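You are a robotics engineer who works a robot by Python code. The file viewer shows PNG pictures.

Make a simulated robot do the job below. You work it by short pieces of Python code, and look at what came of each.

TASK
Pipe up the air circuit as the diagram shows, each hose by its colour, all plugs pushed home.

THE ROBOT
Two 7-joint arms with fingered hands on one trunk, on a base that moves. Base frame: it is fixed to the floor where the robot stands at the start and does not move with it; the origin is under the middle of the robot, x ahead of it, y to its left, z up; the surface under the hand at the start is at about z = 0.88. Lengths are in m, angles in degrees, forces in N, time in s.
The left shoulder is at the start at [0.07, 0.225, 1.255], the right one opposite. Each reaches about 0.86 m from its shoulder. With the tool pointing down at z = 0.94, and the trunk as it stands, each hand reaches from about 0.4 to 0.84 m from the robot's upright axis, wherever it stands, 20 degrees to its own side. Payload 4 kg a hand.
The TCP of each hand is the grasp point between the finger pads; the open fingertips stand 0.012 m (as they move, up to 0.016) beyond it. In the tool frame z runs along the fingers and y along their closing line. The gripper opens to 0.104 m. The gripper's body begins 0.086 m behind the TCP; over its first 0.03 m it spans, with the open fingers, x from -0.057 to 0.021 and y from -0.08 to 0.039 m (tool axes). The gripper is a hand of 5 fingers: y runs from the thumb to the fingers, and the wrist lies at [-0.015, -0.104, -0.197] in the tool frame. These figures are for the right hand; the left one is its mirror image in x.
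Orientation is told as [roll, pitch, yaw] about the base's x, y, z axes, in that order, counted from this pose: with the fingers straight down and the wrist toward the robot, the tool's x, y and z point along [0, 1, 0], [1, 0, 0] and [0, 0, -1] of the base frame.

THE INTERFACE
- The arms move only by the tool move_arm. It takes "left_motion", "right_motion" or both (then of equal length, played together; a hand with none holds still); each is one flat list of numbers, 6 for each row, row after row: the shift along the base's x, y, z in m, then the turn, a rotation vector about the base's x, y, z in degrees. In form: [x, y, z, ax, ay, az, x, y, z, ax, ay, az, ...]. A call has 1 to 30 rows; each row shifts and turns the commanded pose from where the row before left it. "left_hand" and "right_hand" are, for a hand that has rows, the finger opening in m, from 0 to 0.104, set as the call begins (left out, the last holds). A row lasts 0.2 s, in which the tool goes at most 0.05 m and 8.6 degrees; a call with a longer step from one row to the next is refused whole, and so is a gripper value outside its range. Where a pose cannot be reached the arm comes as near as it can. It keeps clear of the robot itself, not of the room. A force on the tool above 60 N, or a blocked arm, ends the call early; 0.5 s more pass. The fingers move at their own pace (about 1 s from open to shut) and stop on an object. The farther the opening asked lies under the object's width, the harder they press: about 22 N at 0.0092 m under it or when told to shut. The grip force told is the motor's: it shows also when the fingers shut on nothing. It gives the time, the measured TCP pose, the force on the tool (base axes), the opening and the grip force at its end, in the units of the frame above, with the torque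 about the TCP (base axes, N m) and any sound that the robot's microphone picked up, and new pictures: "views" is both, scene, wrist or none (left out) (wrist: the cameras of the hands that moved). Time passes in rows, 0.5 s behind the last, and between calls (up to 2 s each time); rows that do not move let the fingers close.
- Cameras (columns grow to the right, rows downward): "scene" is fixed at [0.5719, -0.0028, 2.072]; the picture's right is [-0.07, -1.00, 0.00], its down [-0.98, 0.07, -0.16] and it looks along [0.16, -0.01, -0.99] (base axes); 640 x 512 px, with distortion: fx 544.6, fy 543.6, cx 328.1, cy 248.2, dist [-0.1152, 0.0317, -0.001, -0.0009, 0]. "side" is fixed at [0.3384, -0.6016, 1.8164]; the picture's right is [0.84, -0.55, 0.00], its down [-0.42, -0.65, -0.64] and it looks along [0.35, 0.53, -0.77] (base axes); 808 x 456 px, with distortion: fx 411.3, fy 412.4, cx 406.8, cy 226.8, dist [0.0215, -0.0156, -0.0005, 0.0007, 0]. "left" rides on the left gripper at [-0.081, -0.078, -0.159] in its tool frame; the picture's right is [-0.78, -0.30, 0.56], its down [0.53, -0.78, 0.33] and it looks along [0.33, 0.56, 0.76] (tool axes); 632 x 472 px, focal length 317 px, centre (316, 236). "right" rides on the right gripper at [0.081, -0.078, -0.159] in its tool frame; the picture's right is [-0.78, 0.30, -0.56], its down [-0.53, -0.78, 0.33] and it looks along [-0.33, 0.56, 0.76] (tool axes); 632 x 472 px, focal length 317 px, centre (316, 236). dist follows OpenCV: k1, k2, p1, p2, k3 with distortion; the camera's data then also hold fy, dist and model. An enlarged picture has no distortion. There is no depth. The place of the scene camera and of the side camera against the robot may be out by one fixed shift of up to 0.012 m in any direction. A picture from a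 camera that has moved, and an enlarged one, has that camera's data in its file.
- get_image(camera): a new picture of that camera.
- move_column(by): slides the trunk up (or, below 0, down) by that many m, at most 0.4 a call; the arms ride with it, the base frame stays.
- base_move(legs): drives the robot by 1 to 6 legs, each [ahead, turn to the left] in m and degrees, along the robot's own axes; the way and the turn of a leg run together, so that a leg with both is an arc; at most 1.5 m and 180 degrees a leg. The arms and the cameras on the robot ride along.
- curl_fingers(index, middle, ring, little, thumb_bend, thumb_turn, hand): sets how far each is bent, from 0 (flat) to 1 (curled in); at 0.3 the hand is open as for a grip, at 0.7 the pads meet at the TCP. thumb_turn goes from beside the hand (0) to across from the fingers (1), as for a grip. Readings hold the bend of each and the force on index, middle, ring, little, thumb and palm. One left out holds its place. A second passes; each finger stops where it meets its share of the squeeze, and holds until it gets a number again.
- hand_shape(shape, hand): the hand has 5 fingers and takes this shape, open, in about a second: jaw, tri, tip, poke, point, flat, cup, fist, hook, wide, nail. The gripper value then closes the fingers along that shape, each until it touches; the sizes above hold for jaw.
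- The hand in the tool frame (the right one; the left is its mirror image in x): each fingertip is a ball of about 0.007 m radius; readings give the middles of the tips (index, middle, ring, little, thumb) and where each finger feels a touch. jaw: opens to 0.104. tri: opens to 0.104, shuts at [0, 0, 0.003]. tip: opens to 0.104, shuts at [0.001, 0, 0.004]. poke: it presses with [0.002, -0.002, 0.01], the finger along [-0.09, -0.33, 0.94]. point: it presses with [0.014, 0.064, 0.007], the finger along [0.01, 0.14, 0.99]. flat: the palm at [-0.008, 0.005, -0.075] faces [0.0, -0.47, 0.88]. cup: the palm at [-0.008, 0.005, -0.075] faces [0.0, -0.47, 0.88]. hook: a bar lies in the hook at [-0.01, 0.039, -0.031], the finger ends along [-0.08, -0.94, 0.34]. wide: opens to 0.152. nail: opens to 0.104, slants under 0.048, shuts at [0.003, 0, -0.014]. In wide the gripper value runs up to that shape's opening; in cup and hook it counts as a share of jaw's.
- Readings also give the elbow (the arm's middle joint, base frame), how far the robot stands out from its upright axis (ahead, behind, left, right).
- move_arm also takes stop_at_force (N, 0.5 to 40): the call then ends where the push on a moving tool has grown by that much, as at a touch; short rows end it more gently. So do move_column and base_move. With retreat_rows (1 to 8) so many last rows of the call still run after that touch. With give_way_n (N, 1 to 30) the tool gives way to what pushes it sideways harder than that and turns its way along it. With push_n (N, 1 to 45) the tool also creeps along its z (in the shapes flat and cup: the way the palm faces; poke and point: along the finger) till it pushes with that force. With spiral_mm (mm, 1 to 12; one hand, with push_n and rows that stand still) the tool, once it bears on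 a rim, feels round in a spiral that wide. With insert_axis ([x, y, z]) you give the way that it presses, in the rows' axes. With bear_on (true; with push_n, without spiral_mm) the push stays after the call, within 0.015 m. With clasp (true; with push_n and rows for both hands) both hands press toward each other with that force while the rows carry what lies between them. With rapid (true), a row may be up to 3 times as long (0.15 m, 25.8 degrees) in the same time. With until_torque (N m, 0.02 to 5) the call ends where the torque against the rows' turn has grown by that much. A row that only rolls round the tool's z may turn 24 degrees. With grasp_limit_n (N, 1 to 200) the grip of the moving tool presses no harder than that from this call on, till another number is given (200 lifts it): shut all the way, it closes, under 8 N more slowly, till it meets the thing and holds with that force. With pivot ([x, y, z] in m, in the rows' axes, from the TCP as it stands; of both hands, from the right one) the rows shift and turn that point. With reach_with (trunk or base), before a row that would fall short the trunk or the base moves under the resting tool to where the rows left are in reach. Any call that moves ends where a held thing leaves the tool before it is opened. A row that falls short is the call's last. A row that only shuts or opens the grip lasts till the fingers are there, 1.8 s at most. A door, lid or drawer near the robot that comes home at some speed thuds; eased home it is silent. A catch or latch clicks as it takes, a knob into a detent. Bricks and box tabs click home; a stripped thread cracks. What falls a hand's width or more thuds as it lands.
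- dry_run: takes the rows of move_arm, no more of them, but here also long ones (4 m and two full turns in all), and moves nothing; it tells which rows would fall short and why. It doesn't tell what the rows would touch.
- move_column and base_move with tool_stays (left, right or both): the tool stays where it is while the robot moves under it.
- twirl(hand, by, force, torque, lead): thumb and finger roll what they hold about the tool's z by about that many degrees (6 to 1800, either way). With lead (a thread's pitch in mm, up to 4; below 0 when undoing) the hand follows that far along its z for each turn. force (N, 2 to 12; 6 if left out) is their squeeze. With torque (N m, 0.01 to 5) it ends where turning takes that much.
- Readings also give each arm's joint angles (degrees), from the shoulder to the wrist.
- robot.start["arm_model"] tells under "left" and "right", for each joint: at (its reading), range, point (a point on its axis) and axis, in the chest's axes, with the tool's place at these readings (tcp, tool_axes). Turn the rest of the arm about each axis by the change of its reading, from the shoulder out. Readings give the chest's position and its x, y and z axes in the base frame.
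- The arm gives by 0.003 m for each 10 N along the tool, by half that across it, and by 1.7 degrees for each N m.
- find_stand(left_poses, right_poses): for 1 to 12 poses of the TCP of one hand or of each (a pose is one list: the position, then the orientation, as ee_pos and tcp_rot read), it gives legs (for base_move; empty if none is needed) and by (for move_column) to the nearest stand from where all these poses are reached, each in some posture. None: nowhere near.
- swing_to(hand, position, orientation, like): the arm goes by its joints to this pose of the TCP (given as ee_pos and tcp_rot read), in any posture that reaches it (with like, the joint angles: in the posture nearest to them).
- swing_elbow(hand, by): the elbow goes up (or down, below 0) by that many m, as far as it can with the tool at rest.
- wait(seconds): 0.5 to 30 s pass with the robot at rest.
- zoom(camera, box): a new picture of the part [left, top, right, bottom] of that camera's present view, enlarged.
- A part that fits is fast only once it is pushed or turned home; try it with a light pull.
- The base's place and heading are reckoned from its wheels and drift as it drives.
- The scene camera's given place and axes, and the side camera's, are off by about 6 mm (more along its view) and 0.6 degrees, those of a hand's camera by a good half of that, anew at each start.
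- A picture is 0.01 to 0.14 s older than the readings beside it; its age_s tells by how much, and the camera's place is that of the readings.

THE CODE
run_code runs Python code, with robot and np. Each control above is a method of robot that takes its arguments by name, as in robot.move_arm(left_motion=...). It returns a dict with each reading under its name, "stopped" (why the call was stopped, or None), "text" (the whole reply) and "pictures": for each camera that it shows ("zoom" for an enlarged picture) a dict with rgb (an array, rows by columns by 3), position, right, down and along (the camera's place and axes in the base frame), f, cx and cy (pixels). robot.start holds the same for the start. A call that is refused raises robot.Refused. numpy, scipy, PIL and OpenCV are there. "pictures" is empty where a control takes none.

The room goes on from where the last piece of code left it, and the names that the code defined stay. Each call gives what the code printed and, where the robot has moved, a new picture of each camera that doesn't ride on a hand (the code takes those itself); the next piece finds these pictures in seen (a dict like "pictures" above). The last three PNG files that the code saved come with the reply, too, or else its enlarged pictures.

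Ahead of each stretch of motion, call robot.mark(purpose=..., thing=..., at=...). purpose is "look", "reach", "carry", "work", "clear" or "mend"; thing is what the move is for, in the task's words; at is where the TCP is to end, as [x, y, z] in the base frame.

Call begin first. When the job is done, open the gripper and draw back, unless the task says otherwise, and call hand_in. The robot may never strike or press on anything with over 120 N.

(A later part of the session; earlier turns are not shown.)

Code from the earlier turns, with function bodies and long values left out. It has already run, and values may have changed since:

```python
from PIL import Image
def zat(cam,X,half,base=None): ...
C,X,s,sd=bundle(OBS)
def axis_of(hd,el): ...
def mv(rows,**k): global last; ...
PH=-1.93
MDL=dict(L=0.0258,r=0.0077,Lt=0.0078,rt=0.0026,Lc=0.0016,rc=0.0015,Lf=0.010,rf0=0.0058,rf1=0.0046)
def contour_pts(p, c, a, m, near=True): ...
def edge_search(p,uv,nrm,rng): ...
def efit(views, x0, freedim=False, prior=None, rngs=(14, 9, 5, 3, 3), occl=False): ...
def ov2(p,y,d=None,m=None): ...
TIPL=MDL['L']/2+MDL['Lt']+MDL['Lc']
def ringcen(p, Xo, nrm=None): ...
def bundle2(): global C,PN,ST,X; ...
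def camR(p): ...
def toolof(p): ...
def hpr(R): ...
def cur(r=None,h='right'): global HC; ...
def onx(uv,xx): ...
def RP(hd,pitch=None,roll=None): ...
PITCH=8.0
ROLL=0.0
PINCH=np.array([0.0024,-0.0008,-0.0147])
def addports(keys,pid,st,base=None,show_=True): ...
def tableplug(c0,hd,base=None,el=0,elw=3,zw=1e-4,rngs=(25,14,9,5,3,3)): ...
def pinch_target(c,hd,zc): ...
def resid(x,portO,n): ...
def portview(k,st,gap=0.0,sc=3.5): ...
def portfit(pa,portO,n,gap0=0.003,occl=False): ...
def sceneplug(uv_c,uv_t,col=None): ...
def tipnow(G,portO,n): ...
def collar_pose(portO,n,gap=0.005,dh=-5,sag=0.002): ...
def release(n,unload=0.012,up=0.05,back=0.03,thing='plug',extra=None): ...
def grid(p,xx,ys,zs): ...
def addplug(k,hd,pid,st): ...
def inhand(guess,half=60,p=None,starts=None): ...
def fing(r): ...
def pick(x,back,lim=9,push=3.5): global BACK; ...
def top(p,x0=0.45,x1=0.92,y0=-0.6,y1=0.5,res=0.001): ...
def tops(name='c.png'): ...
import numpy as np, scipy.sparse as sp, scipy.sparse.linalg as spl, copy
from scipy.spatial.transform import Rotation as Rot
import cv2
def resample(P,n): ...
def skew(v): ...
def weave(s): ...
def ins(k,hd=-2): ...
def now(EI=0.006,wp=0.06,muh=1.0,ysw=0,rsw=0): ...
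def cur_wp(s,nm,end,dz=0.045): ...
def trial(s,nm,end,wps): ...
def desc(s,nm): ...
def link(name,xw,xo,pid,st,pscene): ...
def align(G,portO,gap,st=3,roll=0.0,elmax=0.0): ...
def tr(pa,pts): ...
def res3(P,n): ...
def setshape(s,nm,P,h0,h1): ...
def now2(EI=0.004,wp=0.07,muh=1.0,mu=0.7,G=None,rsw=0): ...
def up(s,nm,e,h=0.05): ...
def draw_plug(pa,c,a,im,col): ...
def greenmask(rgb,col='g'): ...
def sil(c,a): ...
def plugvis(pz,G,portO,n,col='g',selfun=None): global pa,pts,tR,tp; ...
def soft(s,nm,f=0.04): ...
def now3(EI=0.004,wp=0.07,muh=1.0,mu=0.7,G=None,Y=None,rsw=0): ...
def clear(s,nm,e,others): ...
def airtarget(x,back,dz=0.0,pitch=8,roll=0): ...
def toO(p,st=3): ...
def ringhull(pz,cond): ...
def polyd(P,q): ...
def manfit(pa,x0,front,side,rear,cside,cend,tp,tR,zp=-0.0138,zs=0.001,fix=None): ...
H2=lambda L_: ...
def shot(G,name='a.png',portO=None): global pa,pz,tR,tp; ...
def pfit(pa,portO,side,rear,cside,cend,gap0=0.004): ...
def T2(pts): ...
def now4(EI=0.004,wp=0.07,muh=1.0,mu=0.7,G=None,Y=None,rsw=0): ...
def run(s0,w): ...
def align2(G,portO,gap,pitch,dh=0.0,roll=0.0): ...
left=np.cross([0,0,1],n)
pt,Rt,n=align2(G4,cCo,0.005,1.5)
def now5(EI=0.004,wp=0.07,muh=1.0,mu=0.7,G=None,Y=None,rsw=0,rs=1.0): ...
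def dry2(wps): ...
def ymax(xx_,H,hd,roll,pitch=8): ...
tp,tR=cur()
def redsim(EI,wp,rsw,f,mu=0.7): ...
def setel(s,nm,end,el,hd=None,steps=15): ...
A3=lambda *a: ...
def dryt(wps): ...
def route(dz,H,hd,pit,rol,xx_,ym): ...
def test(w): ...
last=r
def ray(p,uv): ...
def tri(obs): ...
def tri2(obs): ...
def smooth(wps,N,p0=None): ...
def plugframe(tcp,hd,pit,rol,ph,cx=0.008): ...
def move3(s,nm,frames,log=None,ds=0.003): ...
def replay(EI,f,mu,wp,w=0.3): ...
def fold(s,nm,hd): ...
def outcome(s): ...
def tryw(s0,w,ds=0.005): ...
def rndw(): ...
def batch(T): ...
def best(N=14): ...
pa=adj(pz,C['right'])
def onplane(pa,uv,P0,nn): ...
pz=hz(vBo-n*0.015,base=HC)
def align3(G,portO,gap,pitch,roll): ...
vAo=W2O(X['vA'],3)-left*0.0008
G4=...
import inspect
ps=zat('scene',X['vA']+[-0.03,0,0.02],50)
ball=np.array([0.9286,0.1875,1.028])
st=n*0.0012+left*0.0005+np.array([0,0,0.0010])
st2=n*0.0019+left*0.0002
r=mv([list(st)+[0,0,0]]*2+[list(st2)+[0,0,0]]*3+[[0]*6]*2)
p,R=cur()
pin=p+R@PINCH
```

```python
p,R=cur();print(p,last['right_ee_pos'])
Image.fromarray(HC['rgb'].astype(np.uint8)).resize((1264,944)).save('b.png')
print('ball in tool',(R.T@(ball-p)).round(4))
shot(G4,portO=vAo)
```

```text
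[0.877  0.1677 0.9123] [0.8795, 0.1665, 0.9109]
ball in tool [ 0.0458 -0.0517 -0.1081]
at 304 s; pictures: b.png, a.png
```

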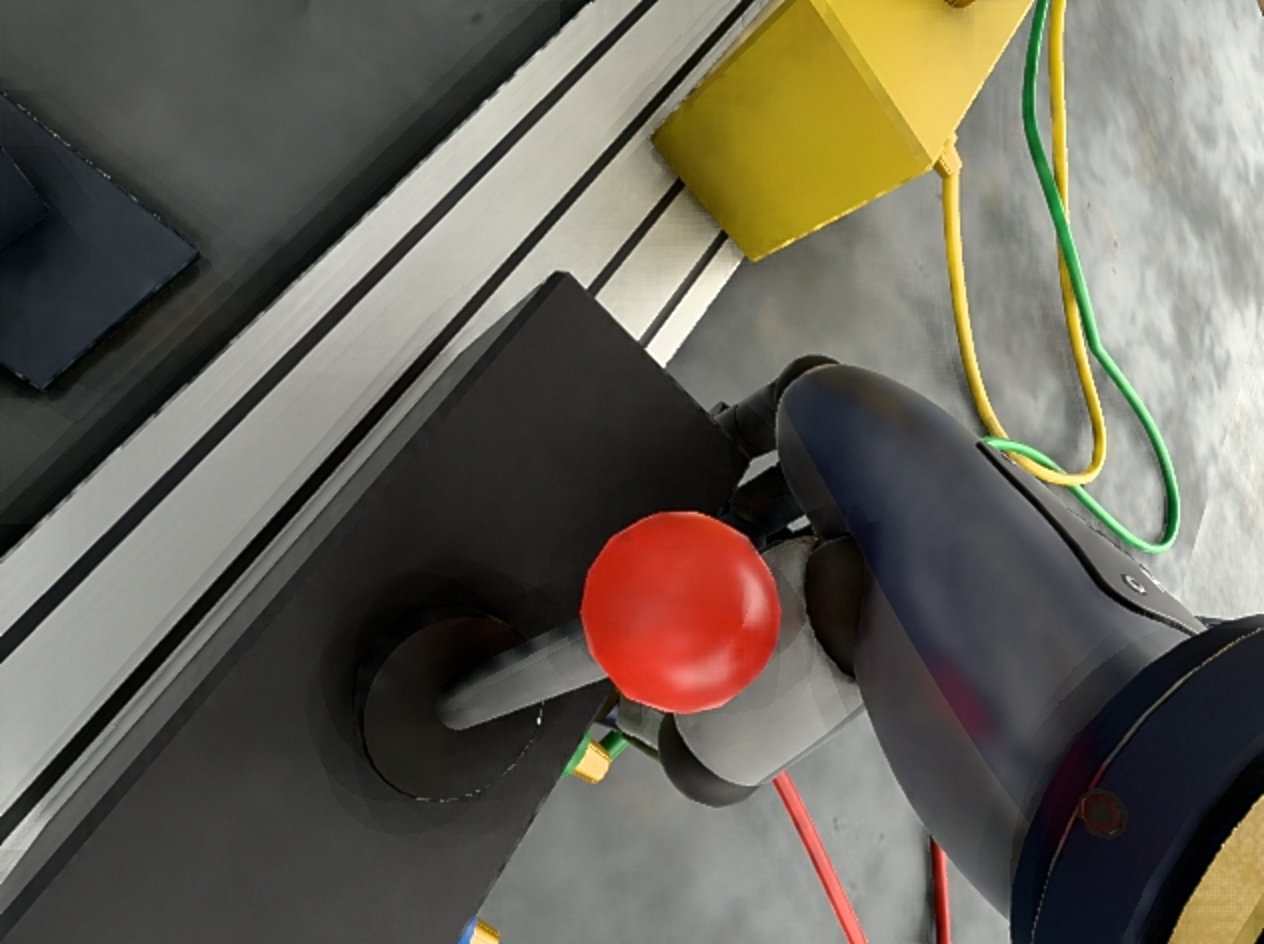

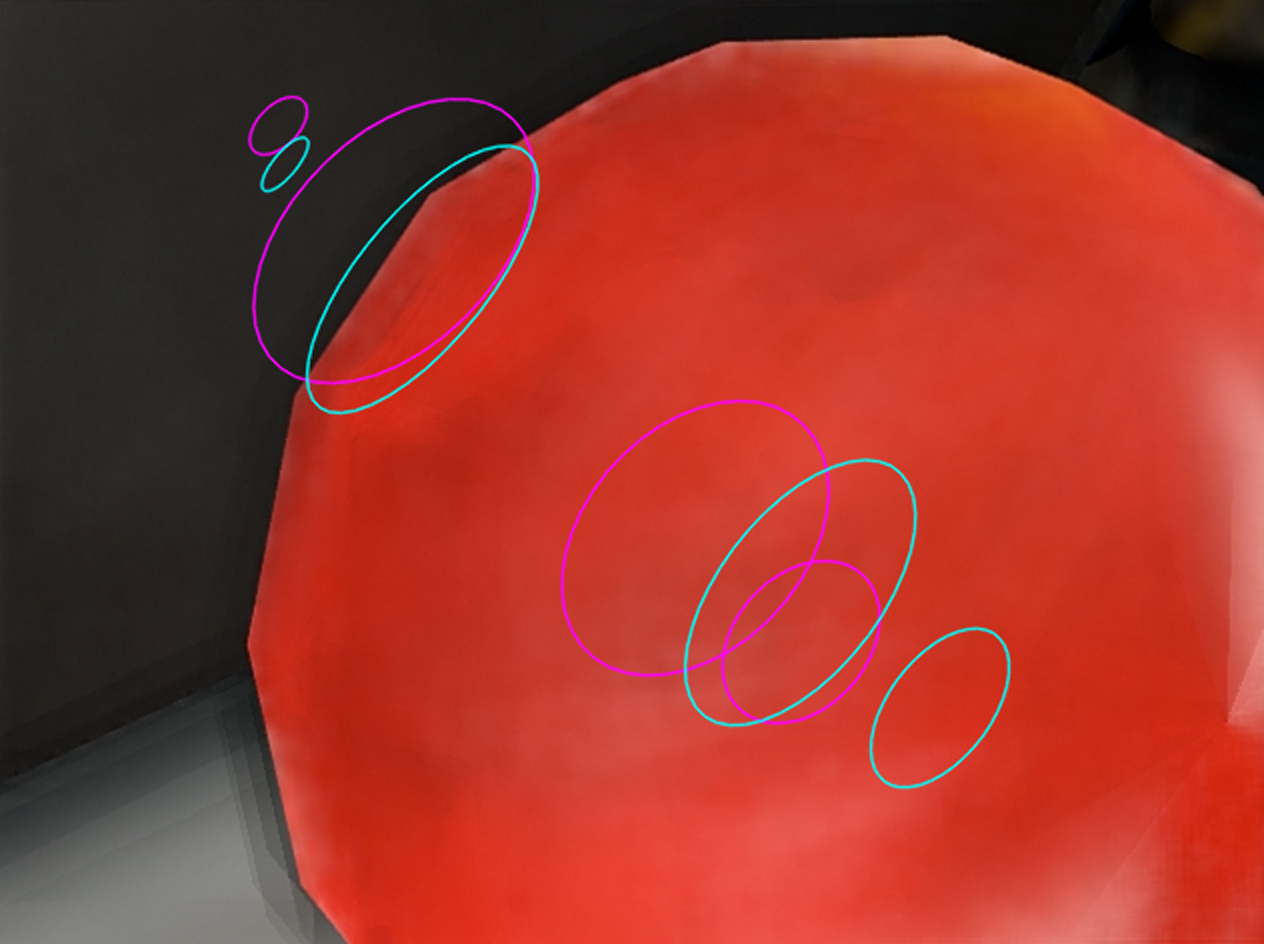

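```python
p,R=cur();pin=p+R@PINCH
for sg in (1,-1):
    R2=Rot.from_rotvec(R[:,1]*np.radians(11*sg)).as_matrix()@R
    if hpr(R2)[1]>0: break
print(hpr(R2))
pin2=pin-n*0.002-left*0.0005-np.array([0,0,0.0015])
wps=[]
for s_ in (0.25,0.5,0.75,1.0):
    Rs=Rot.from_rotvec(R[:,1]*np.radians(11*sg*s_)).as_matrix()@R
    wps.append((pin+(pin2-pin)*s_-Rs@PINCH,Rs))
rows=[];a=(p,R)
for b in wps:
    rows.append(np.concatenate([b[0]-a[0],np.degrees(Rot.from_matrix(b[1]@a[1].T).as_rotvec())]));a=b
print(np.round(rows,4)); print(test(wps))
r=mv(np.vstack([rows,np.zeros((2,6))]));fing(r)
p,R=cur();pin=p+R@PINCH;print('pinch rel port',((pin-vAo)@np.array([n,left,[0,0,1]]).T*1000).round(1),hpr(R))
shot(G4,portO=vAo)
```

```text
[  1.08   6.91 -18.03]
[[ 0.0002 -0.     -0.0005  0.1525 -2.6105 -0.8511]
 [ 0.0002 -0.     -0.0005  0.1525 -2.6105 -0.8511]
 [ 0.0002 -0.     -0.0004  0.1525 -2.6105 -0.8511]
 [ 0.0002 -0.0001 -0.0004  0.1525 -2.6105 -0.8511]]
ok
t 305.2 stopped None pos [0.8824 0.1667 0.9099] head 1.1 pitch 6.7 roll -18.1 F [-3.7, -0.6, -2.1] T [0.09, -0.02, -0.02] gap 0.0079 grip 12.2 ff [10.7, 0.0, 0.0, 0.1, 9.4, 0.0]
   q [70.9, 25.3, -108.3, 78.5, -116.2, 77.4, -14.7] elbow [0.734, -0.0425, 1.2806] chest [0.3163, 0.2277, 1.3862]
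   >> right joints allow a turn about the tool's z of: [360.0, -60.0]
   tips [0.0025, 0.0102, -0.0143] [0.0031, -0.0129, -0.015] touch [[0.0027, 0.0071, -0.0137], None, None, None, [0.0018, -0.0084, -0.0151]] meanF [-4.0, -0.36, -1.5]
pinch rel port [-16.5   1.5  -0.5] [  1.19   6.52 -17.98]
at 305 s; pictures: scene, side, a.png
```

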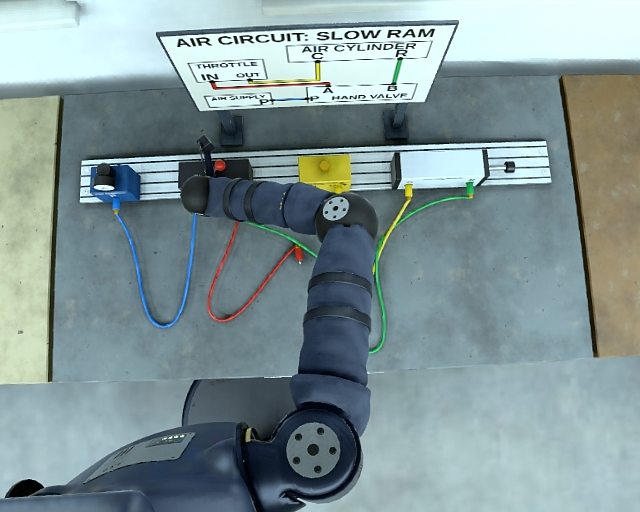

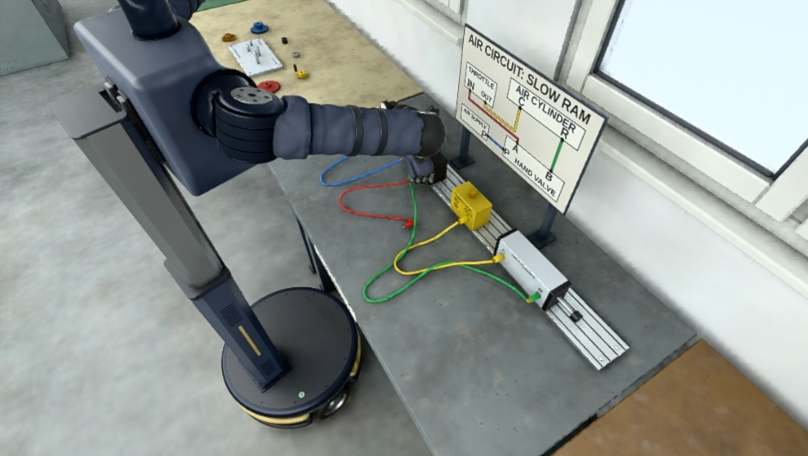

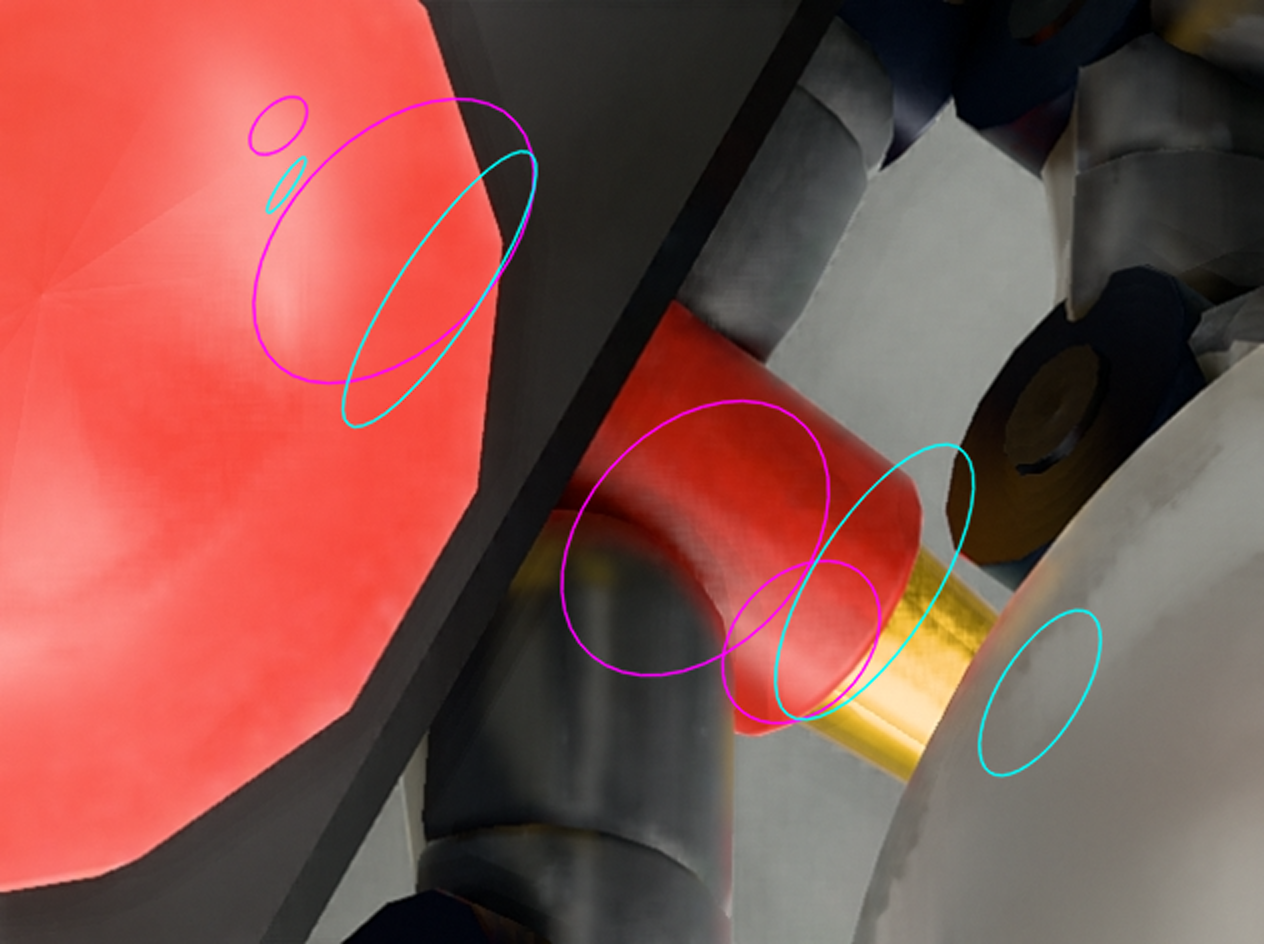

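```python
h2=lambda L_:np.array(L_,float)/2
xf=pfit(pa,vAo,h2([(770,361),(830,408),(895,461)]),h2([(920,520),(905,590),(870,660),(830,700),(760,735)]),h2([(930,555),(990,608),(815,727),(900,777)]),np.zeros((0,2)))
print(xf)
p,R=cur()
pc,Rc=collar_pose(vAo,n,gap=0.004,dh=-2,sag=0.002)
Rc=RP(PH-1,8,-17);pc=vAo+left*0.001-n*(0.004+MDL['L']+0.0068)-[0,0,0.002]-Rc@PINCH
print(pc,p,hpr(Rc),test([(pc,Rc)]))
```

```text
tip from port: along 4.4 left 0.6 up 0.9 | heading err -1.3 el 8.7
ssq 26.9 c in tool [  1.6   0.1 -13.1]
[ 0.8814  0.1648  0.9232 -3.3721  8.6776]
[0.8616 0.1689 0.909 ] [0.8811 0.169  0.9106] [ -2.93   8.   -16.83] ok
at 305 s; pictures: scene, side
```

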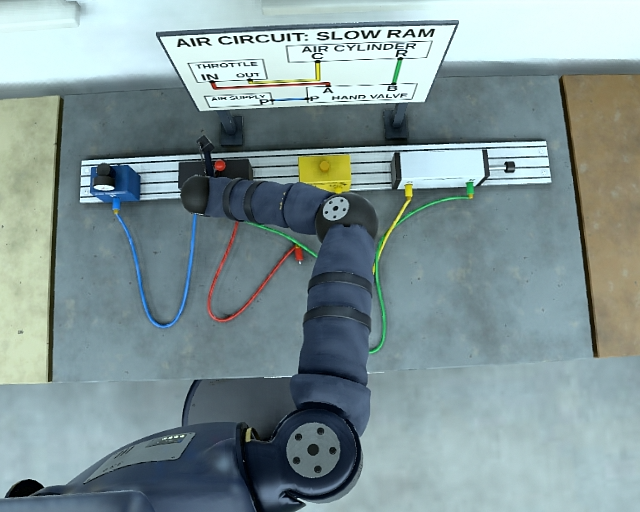

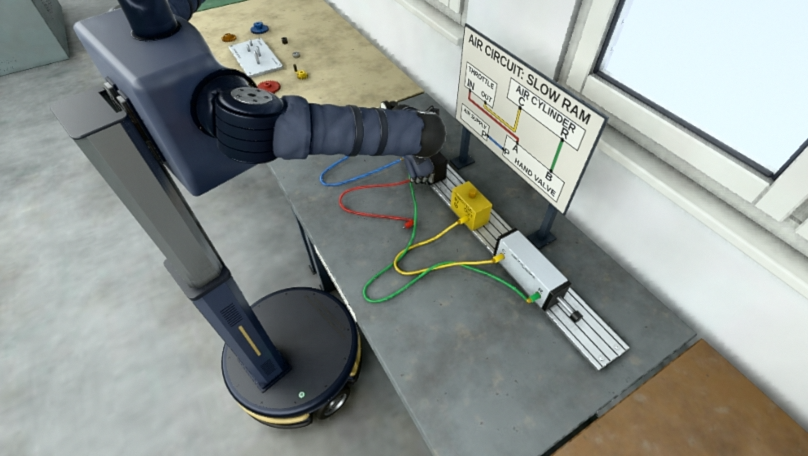

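```python
robot.mark(purpose='reach',thing='collar of red plug at valve port A',at=[float(v) for v in pc])
p,R=cur()
rows=np.vstack([[list(-n*0.0013)+[0,0,0]]*2,smooth([(pc-[0,0,0.0005],Rc)],4,(p,R)),np.zeros((1,6))])
r=mv(rows,right_hand=0.020);fing(r)
p,R=cur();pin=p+R@PINCH;print('pinch rel port',((pin-vAo)@np.array([n,left,[0,0,1]]).T*1000).round(1),hpr(R))
shot(G4,portO=vAo)
cv2.imwrite('b.png',cv2.resize(pz['rgb'].astype(np.uint8),None,fx=2,fy=2,interpolation=cv2.INTER_CUBIC)[...,::-1])
```

```text
max step 0.008 m 1.8 deg
t 307.1 stopped None pos [0.8634 0.1674 0.9097] head -2.7 pitch 8.6 roll -17.0 F [1.1, 0.0, -0.6] T [-0.03, 0.01, -0.03] gap 0.0206 grip 0.1 ff [0.1, 0.0, 0.1, 0.1, 0.1, 0.0]
   q [70.7, 25.1, -109.9, 82.6, -117.9, 79.2, -5.5] elbow [0.7352, -0.0416, 1.2836] chest [0.3161, 0.2282, 1.3869]
   >> right joints allow a turn about the tool's z of: [210.0, -70.0]
   tips [0.0032, 0.0182, -0.0141] [0.0034, -0.017, -0.0149] touch None meanF None
pinch rel port [-37.6   2.2  -1.8] [ -2.73   8.59 -16.82]
at 307 s; pictures: scene, side, a.png, b.png
```

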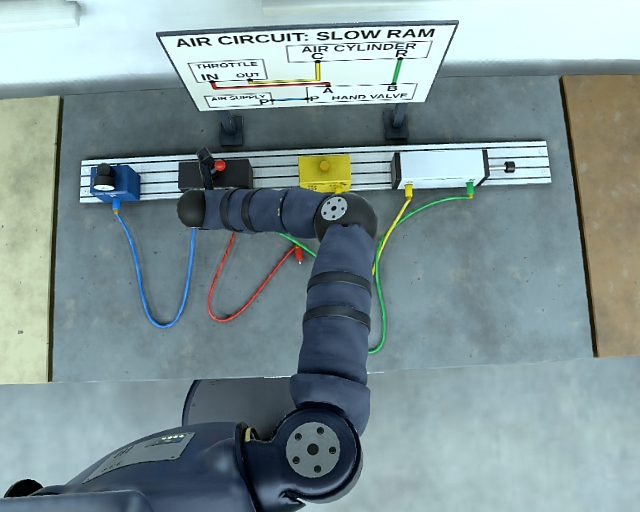

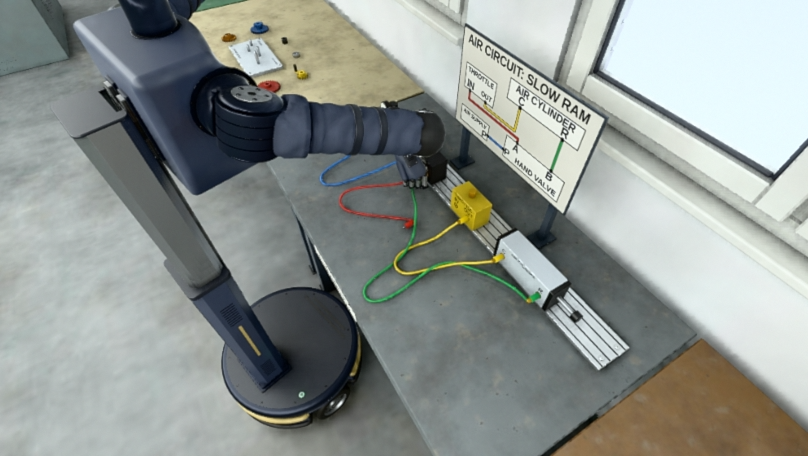

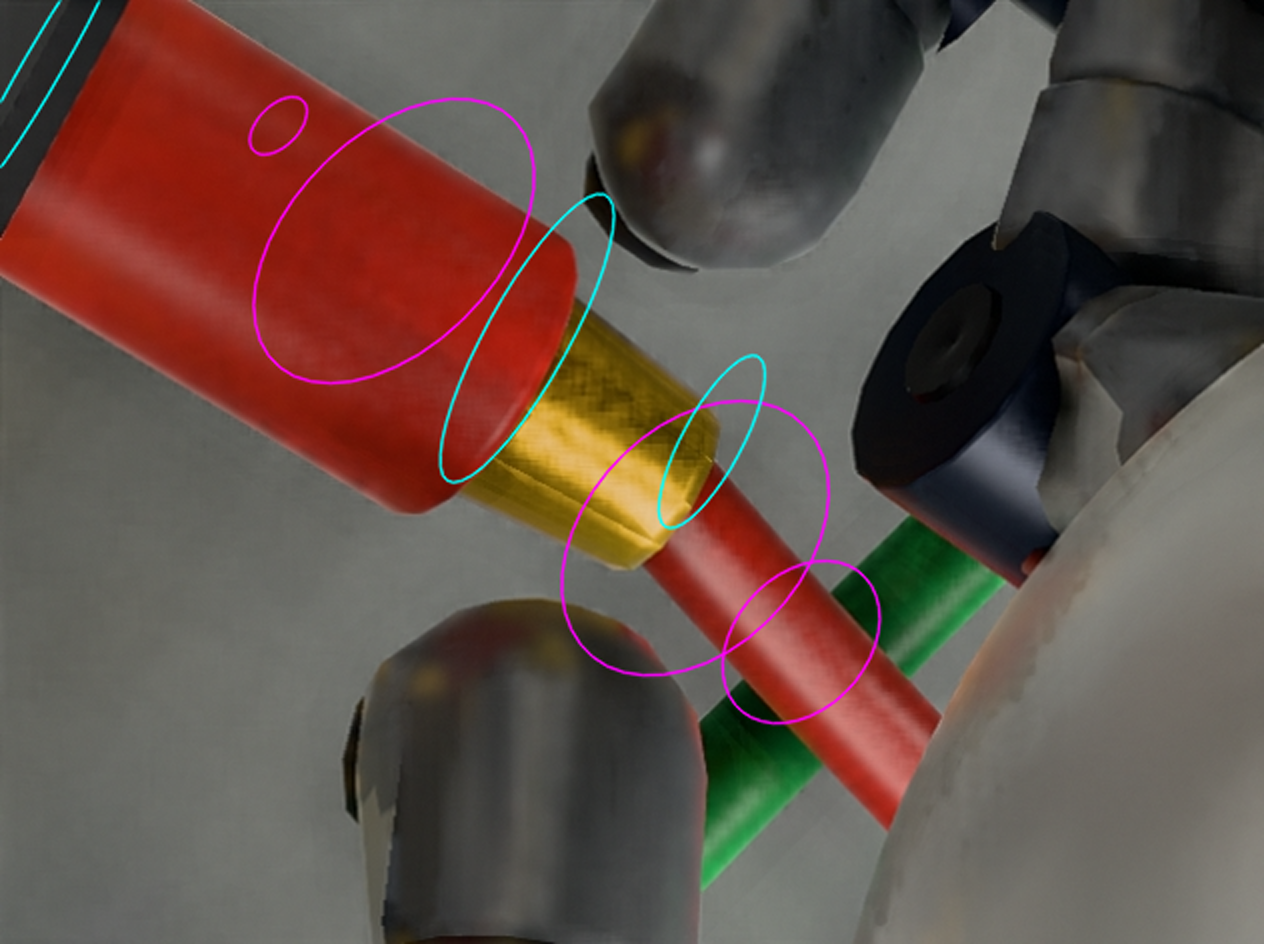

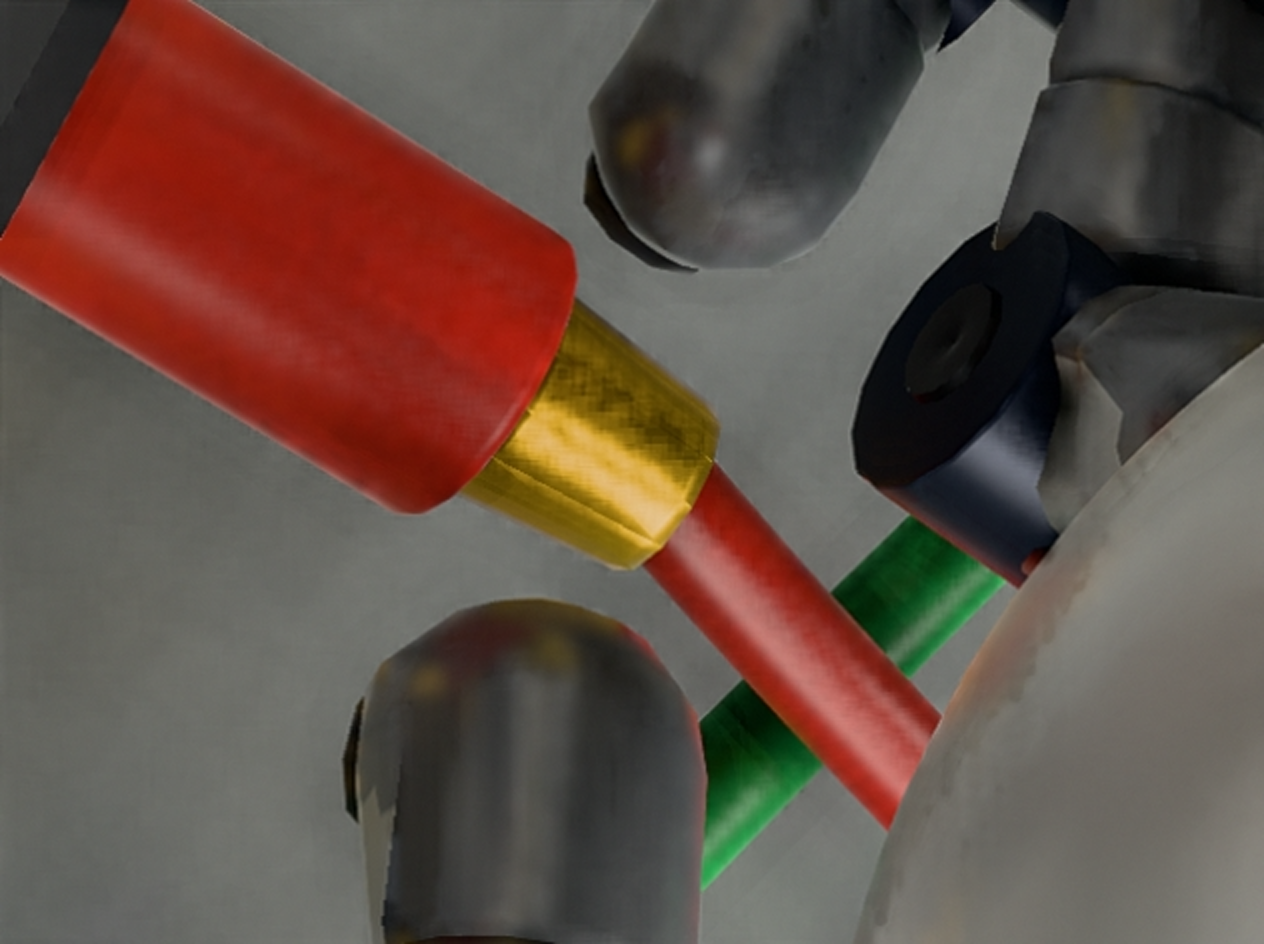

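```python
xf,ov=portfit(pa,vAo,n,0.004)
a_=axis_of(xf[3],xf[4]);rear=xf[:3]-a_*MDL['L']/2
print('rear in tool',(tR.T@(rear-tp)*1000).round(1),'axis',(tR.T@a_).round(2),'rear rel port',((rear-vAo)@np.array([n,left,[0,0,1]]).T*1000).round(1))
Image.fromarray(np.asarray(ov).astype(np.uint8)).save('a.png') if ov is not None else None
```

```text
tip from port: along 4.4 left 1.5 up -0.0 | heading err -0.6 el 4.8
gap 4.3 mm rms 0.76 79
rear in tool [  9.7   0.1 -12.7] axis [1.   0.02 0.06] rear rel port [-30.    1.8  -2.9]
at 307 s; pictures: a.png
```

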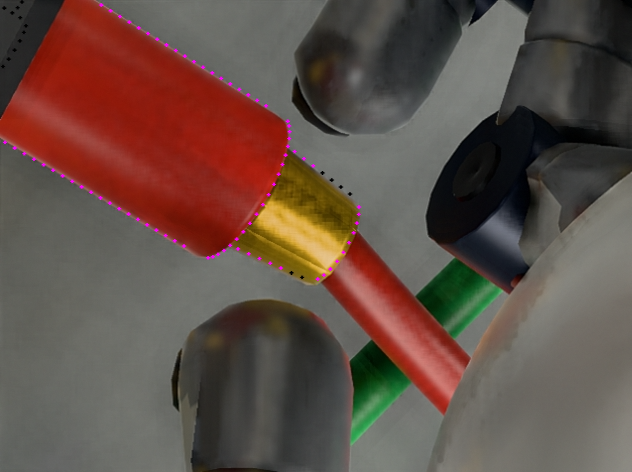

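```python
d=tR@((tR.T@(rear-tp))-np.array([0.0092,-0.001,-0.0145]));print(d*1000)
r=mv([list(d)+[0,0,0]]+[[0]*6]*4,right_hand=0.0,grasp_limit_n=10);fing(r)
p,R=cur();pin=p+R@PINCH;print('pinch rel port',((pin-vAo)@np.array([n,left,[0,0,1]]).T*1000).round(1),hpr(R))
shot(G4,portO=vAo)
```

```text
[ 0.7925 -0.531  -1.9426]
t 308.6 stopped None pos [0.8643 0.1673 0.9067] head -2.7 pitch 8.6 roll -17.0 F [-0.2, 0.4, 0.2] T [-0.02, 0.0, -0.04] gap 0.0064 grip 9.1 ff [5.9, 0.0, 0.0, 0.1, 5.7, 0.1]
   q [70.5, 24.9, -109.9, 82.0, -117.9, 79.0, -5.8] elbow [0.7354, -0.0437, 1.2787] chest [0.3158, 0.2281, 1.3869]
   >> right joints allow a turn about the tool's z of: [210.0, -70.0]
   tips [0.0041, 0.0085, -0.0141] [0.0033, -0.0122, -0.016] touch [[0.0057, 0.004, -0.0139], None, None, None, [0.003, -0.006, -0.0156]] meanF [-0.36, 0.03, 0.11]
pinch rel port [-35.4   1.4  -4.3] [ -2.7    8.57 -16.82]
at 309 s; pictures: scene, side, a.png
```

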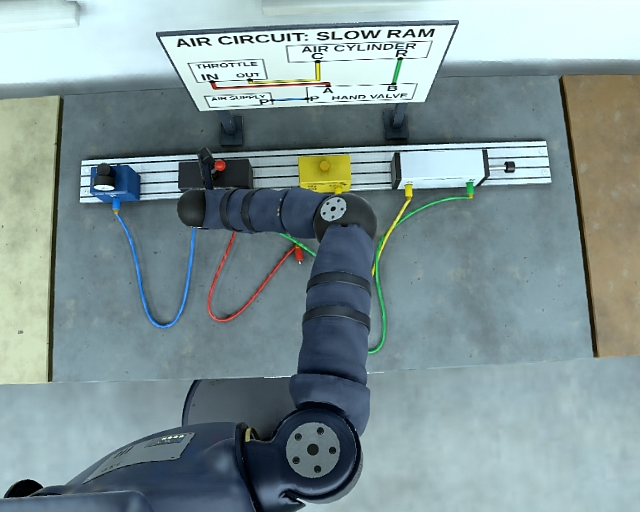

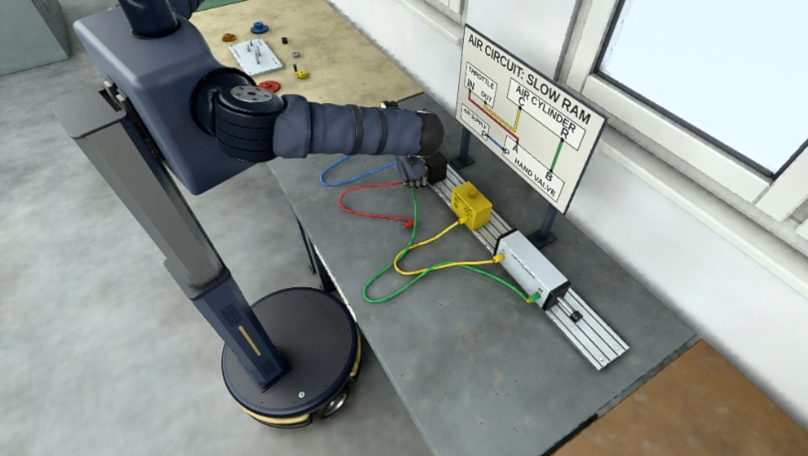

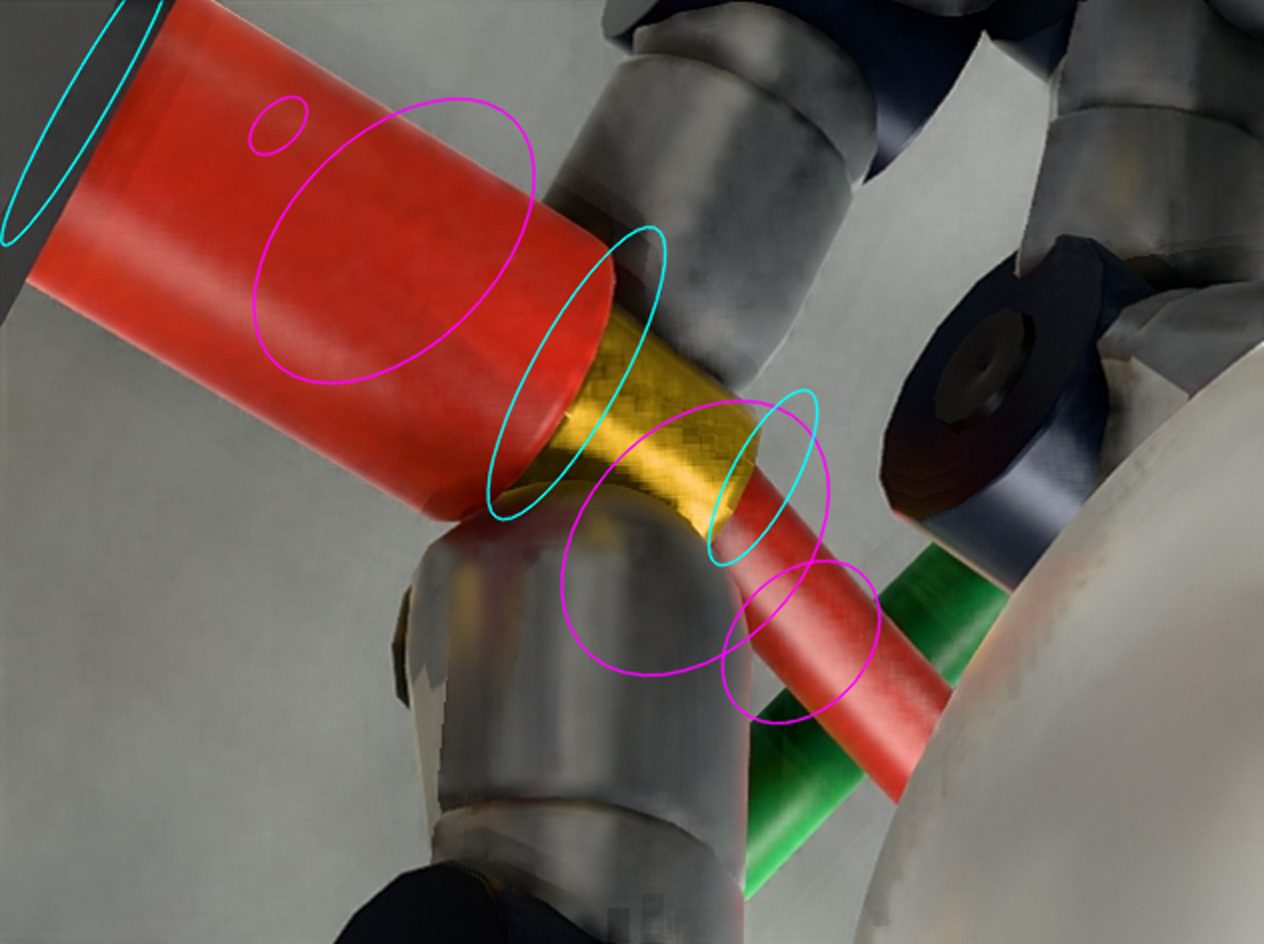

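```python
robot.mark(purpose='work',thing='red plug into valve port A',at=[0.872,0.167,0.911])
rows=[list(n*0.0015+[0,0,0.0019])+[0,0,0]]*2+[list(n*0.0024)+[0,0,0]]*5+[[0]*6]
r=mv(rows,stop_at_force=20);fing(r)
p,R=cur();pin=p+R@PINCH;print('pinch rel port',((pin-vAo)@np.array([n,left,[0,0,1]]).T*1000).round(1),hpr(R))
shot(G4,portO=vAo)
```

```text
t 310.4 stopped None pos [0.8682 0.1662 0.9104] head -2.8 pitch 8.1 roll -16.7 F [-18.4, -2.1, -1.5] T [0.03, -0.2, -0.26] gap 0.0045 grip 10.2 ff [19.5, 0.0, 0.1, 0.0, 7.7, 0.0]
   q [70.7, 24.5, -109.6, 80.1, -116.8, 79.0, -7.7] elbow [0.7373, -0.0396, 1.2785] chest [0.3124, 0.2269, 1.3877]
   >> right joints allow a turn about the tool's z of: [210.0, -70.0]
   >> heard: snap
   tips [0.0055, 0.0089, -0.013] [0.002, -0.0108, -0.0157] touch [[0.0073, 0.0059, -0.013], None, None, None, [0.0027, -0.0059, -0.0155]] meanF None
pinch rel port [-31.4  -1.1  -1.6] [ -2.72   8.07 -16.63]
at 310 s; pictures: scene, side, a.png
```

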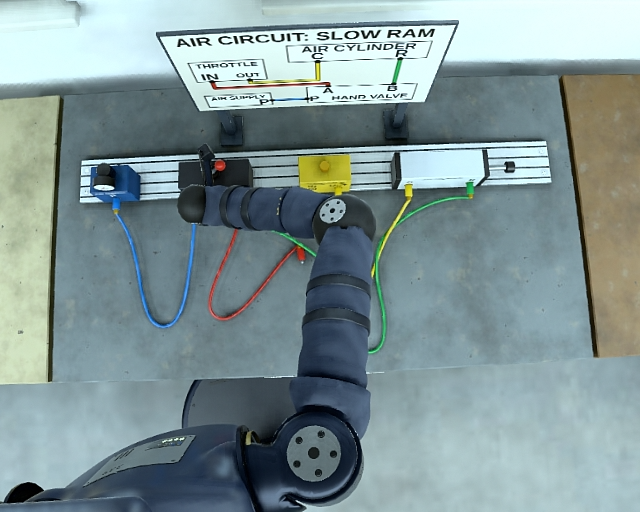

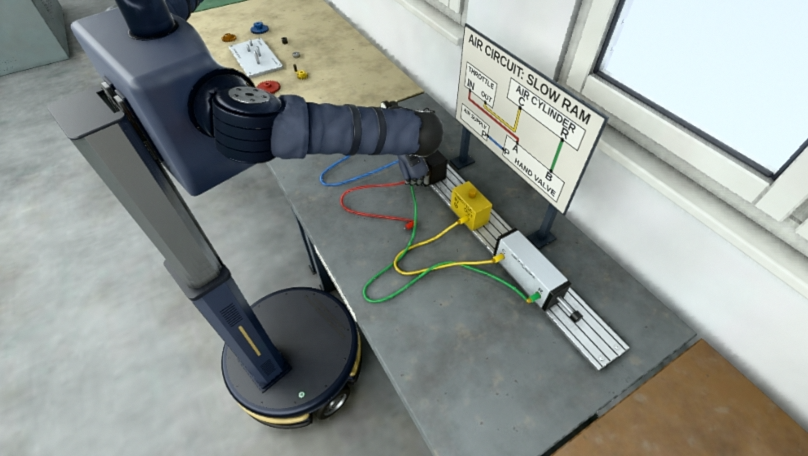

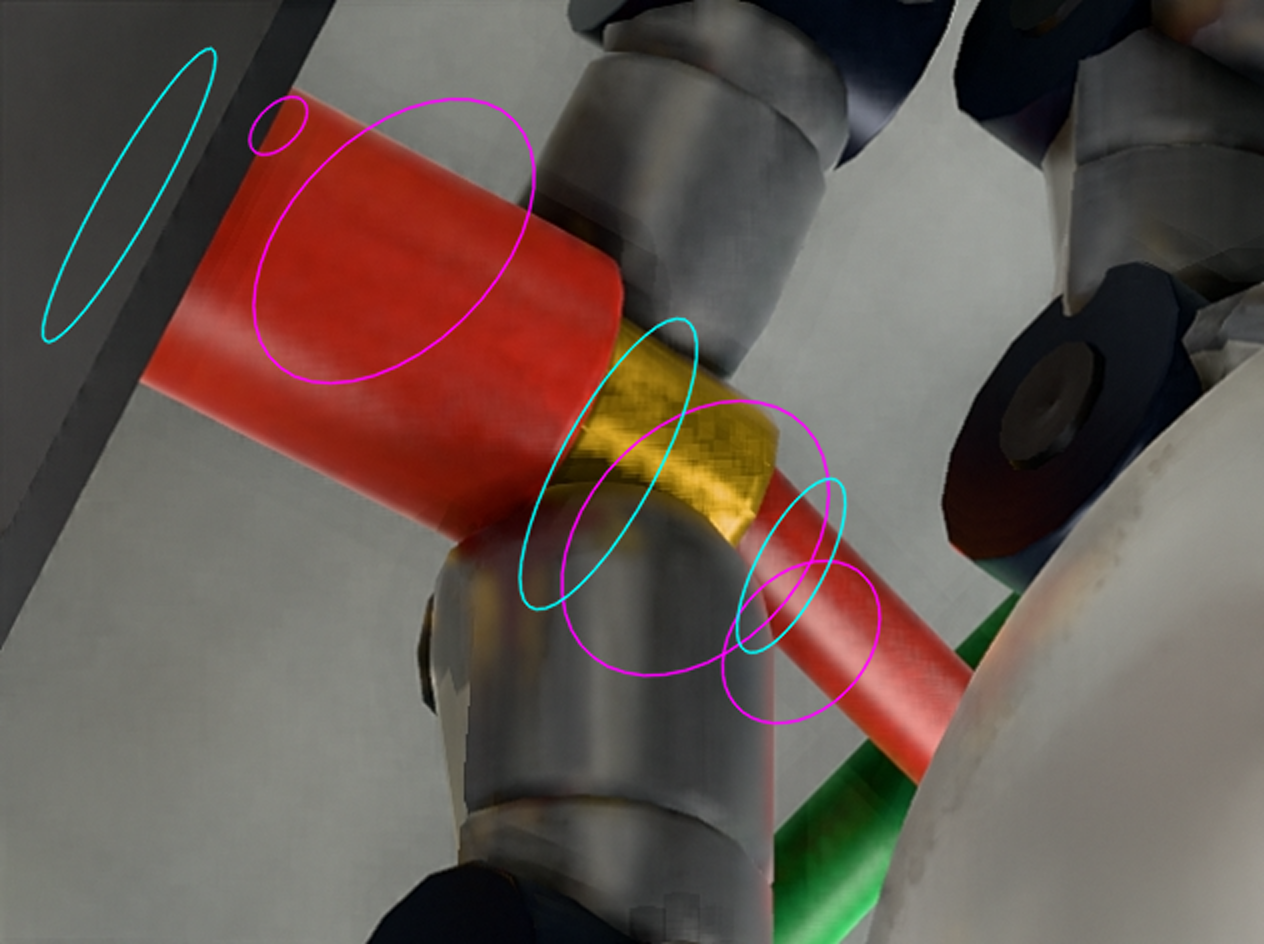

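```python
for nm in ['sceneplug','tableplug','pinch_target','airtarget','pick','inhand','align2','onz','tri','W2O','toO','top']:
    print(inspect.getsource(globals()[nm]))
zs=robot.zoom(camera='scene',box=[262,222,342,286])['pictures']['zoom']
zd=robot.zoom(camera='side',box=[365,198,455,249])['pictures']['zoom']
cv2.imwrite('a.png',cv2.resize(zs['rgb'].astype(np.uint8),None,fx=2,fy=2,interpolation=cv2.INTER_CUBIC)[...,::-1])
cv2.imwrite('b.png',cv2.resize(zd['rgb'].astype(np.uint8),None,fx=2,fy=2,interpolation=cv2.INTER_CUBIC)[...,::-1])
print(zs['rgb'].shape,zd['rgb'].shape)
```

```text
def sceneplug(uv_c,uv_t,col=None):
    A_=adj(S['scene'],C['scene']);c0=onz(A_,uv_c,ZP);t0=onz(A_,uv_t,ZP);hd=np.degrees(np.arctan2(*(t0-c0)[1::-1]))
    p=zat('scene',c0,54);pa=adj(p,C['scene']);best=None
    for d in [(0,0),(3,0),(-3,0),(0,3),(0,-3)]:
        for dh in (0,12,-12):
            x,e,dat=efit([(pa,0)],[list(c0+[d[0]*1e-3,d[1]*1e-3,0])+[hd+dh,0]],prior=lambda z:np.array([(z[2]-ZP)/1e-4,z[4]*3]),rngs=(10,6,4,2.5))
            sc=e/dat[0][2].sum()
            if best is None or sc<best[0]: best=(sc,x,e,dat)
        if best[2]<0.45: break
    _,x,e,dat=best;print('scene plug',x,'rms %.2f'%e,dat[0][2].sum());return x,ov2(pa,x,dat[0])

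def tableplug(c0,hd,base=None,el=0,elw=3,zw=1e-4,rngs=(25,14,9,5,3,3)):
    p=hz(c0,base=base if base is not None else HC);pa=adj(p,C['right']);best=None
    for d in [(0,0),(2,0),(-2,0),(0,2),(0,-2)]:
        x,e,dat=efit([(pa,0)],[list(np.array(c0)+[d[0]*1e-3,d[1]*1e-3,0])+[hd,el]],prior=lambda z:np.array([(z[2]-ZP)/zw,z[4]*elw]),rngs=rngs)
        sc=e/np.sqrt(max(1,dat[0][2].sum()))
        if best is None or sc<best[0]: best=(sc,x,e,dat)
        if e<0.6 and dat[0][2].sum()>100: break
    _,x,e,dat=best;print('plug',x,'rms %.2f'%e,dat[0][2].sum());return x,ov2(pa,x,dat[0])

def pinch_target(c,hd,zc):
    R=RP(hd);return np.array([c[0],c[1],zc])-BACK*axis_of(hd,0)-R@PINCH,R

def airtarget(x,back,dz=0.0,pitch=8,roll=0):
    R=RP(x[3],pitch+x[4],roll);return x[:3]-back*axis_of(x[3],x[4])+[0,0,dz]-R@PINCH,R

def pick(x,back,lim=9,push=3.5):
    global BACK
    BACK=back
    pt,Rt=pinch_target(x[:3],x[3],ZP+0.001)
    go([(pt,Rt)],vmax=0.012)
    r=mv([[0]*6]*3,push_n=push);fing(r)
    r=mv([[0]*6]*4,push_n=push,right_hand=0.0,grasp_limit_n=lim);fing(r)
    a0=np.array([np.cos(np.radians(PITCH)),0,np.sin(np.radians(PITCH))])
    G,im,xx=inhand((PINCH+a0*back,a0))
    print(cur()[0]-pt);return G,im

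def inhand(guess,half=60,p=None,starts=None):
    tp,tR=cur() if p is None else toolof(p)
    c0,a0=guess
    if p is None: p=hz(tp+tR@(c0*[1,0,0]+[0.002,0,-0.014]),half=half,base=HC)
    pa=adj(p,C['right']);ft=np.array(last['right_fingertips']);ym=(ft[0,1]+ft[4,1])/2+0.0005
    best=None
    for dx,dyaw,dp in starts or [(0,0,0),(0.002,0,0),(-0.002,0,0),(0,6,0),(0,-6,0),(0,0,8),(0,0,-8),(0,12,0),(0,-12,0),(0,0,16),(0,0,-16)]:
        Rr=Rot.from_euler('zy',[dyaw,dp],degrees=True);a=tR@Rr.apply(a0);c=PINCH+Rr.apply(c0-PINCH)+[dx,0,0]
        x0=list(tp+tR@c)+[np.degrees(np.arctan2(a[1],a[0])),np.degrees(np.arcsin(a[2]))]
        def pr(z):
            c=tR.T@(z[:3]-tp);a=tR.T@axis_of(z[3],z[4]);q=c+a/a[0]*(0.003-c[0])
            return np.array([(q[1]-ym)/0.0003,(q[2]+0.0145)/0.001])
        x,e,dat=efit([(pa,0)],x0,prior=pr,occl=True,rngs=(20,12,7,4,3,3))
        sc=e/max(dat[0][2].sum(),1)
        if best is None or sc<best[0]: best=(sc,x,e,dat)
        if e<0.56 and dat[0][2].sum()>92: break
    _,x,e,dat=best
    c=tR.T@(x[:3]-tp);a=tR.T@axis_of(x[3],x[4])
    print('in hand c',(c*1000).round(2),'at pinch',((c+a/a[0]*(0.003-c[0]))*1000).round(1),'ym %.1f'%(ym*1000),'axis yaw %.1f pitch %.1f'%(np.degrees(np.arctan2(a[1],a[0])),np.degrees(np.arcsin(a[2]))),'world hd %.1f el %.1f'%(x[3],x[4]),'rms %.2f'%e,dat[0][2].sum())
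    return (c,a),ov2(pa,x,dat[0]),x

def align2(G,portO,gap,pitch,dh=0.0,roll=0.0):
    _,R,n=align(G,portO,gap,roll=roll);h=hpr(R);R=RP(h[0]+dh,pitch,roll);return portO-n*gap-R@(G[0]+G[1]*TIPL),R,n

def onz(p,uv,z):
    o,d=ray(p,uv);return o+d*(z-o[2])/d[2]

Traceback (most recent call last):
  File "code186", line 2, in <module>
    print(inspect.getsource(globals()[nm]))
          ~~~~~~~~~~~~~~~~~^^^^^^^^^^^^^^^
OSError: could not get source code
at 310 s; pictures: none, as the robot has not moved
```

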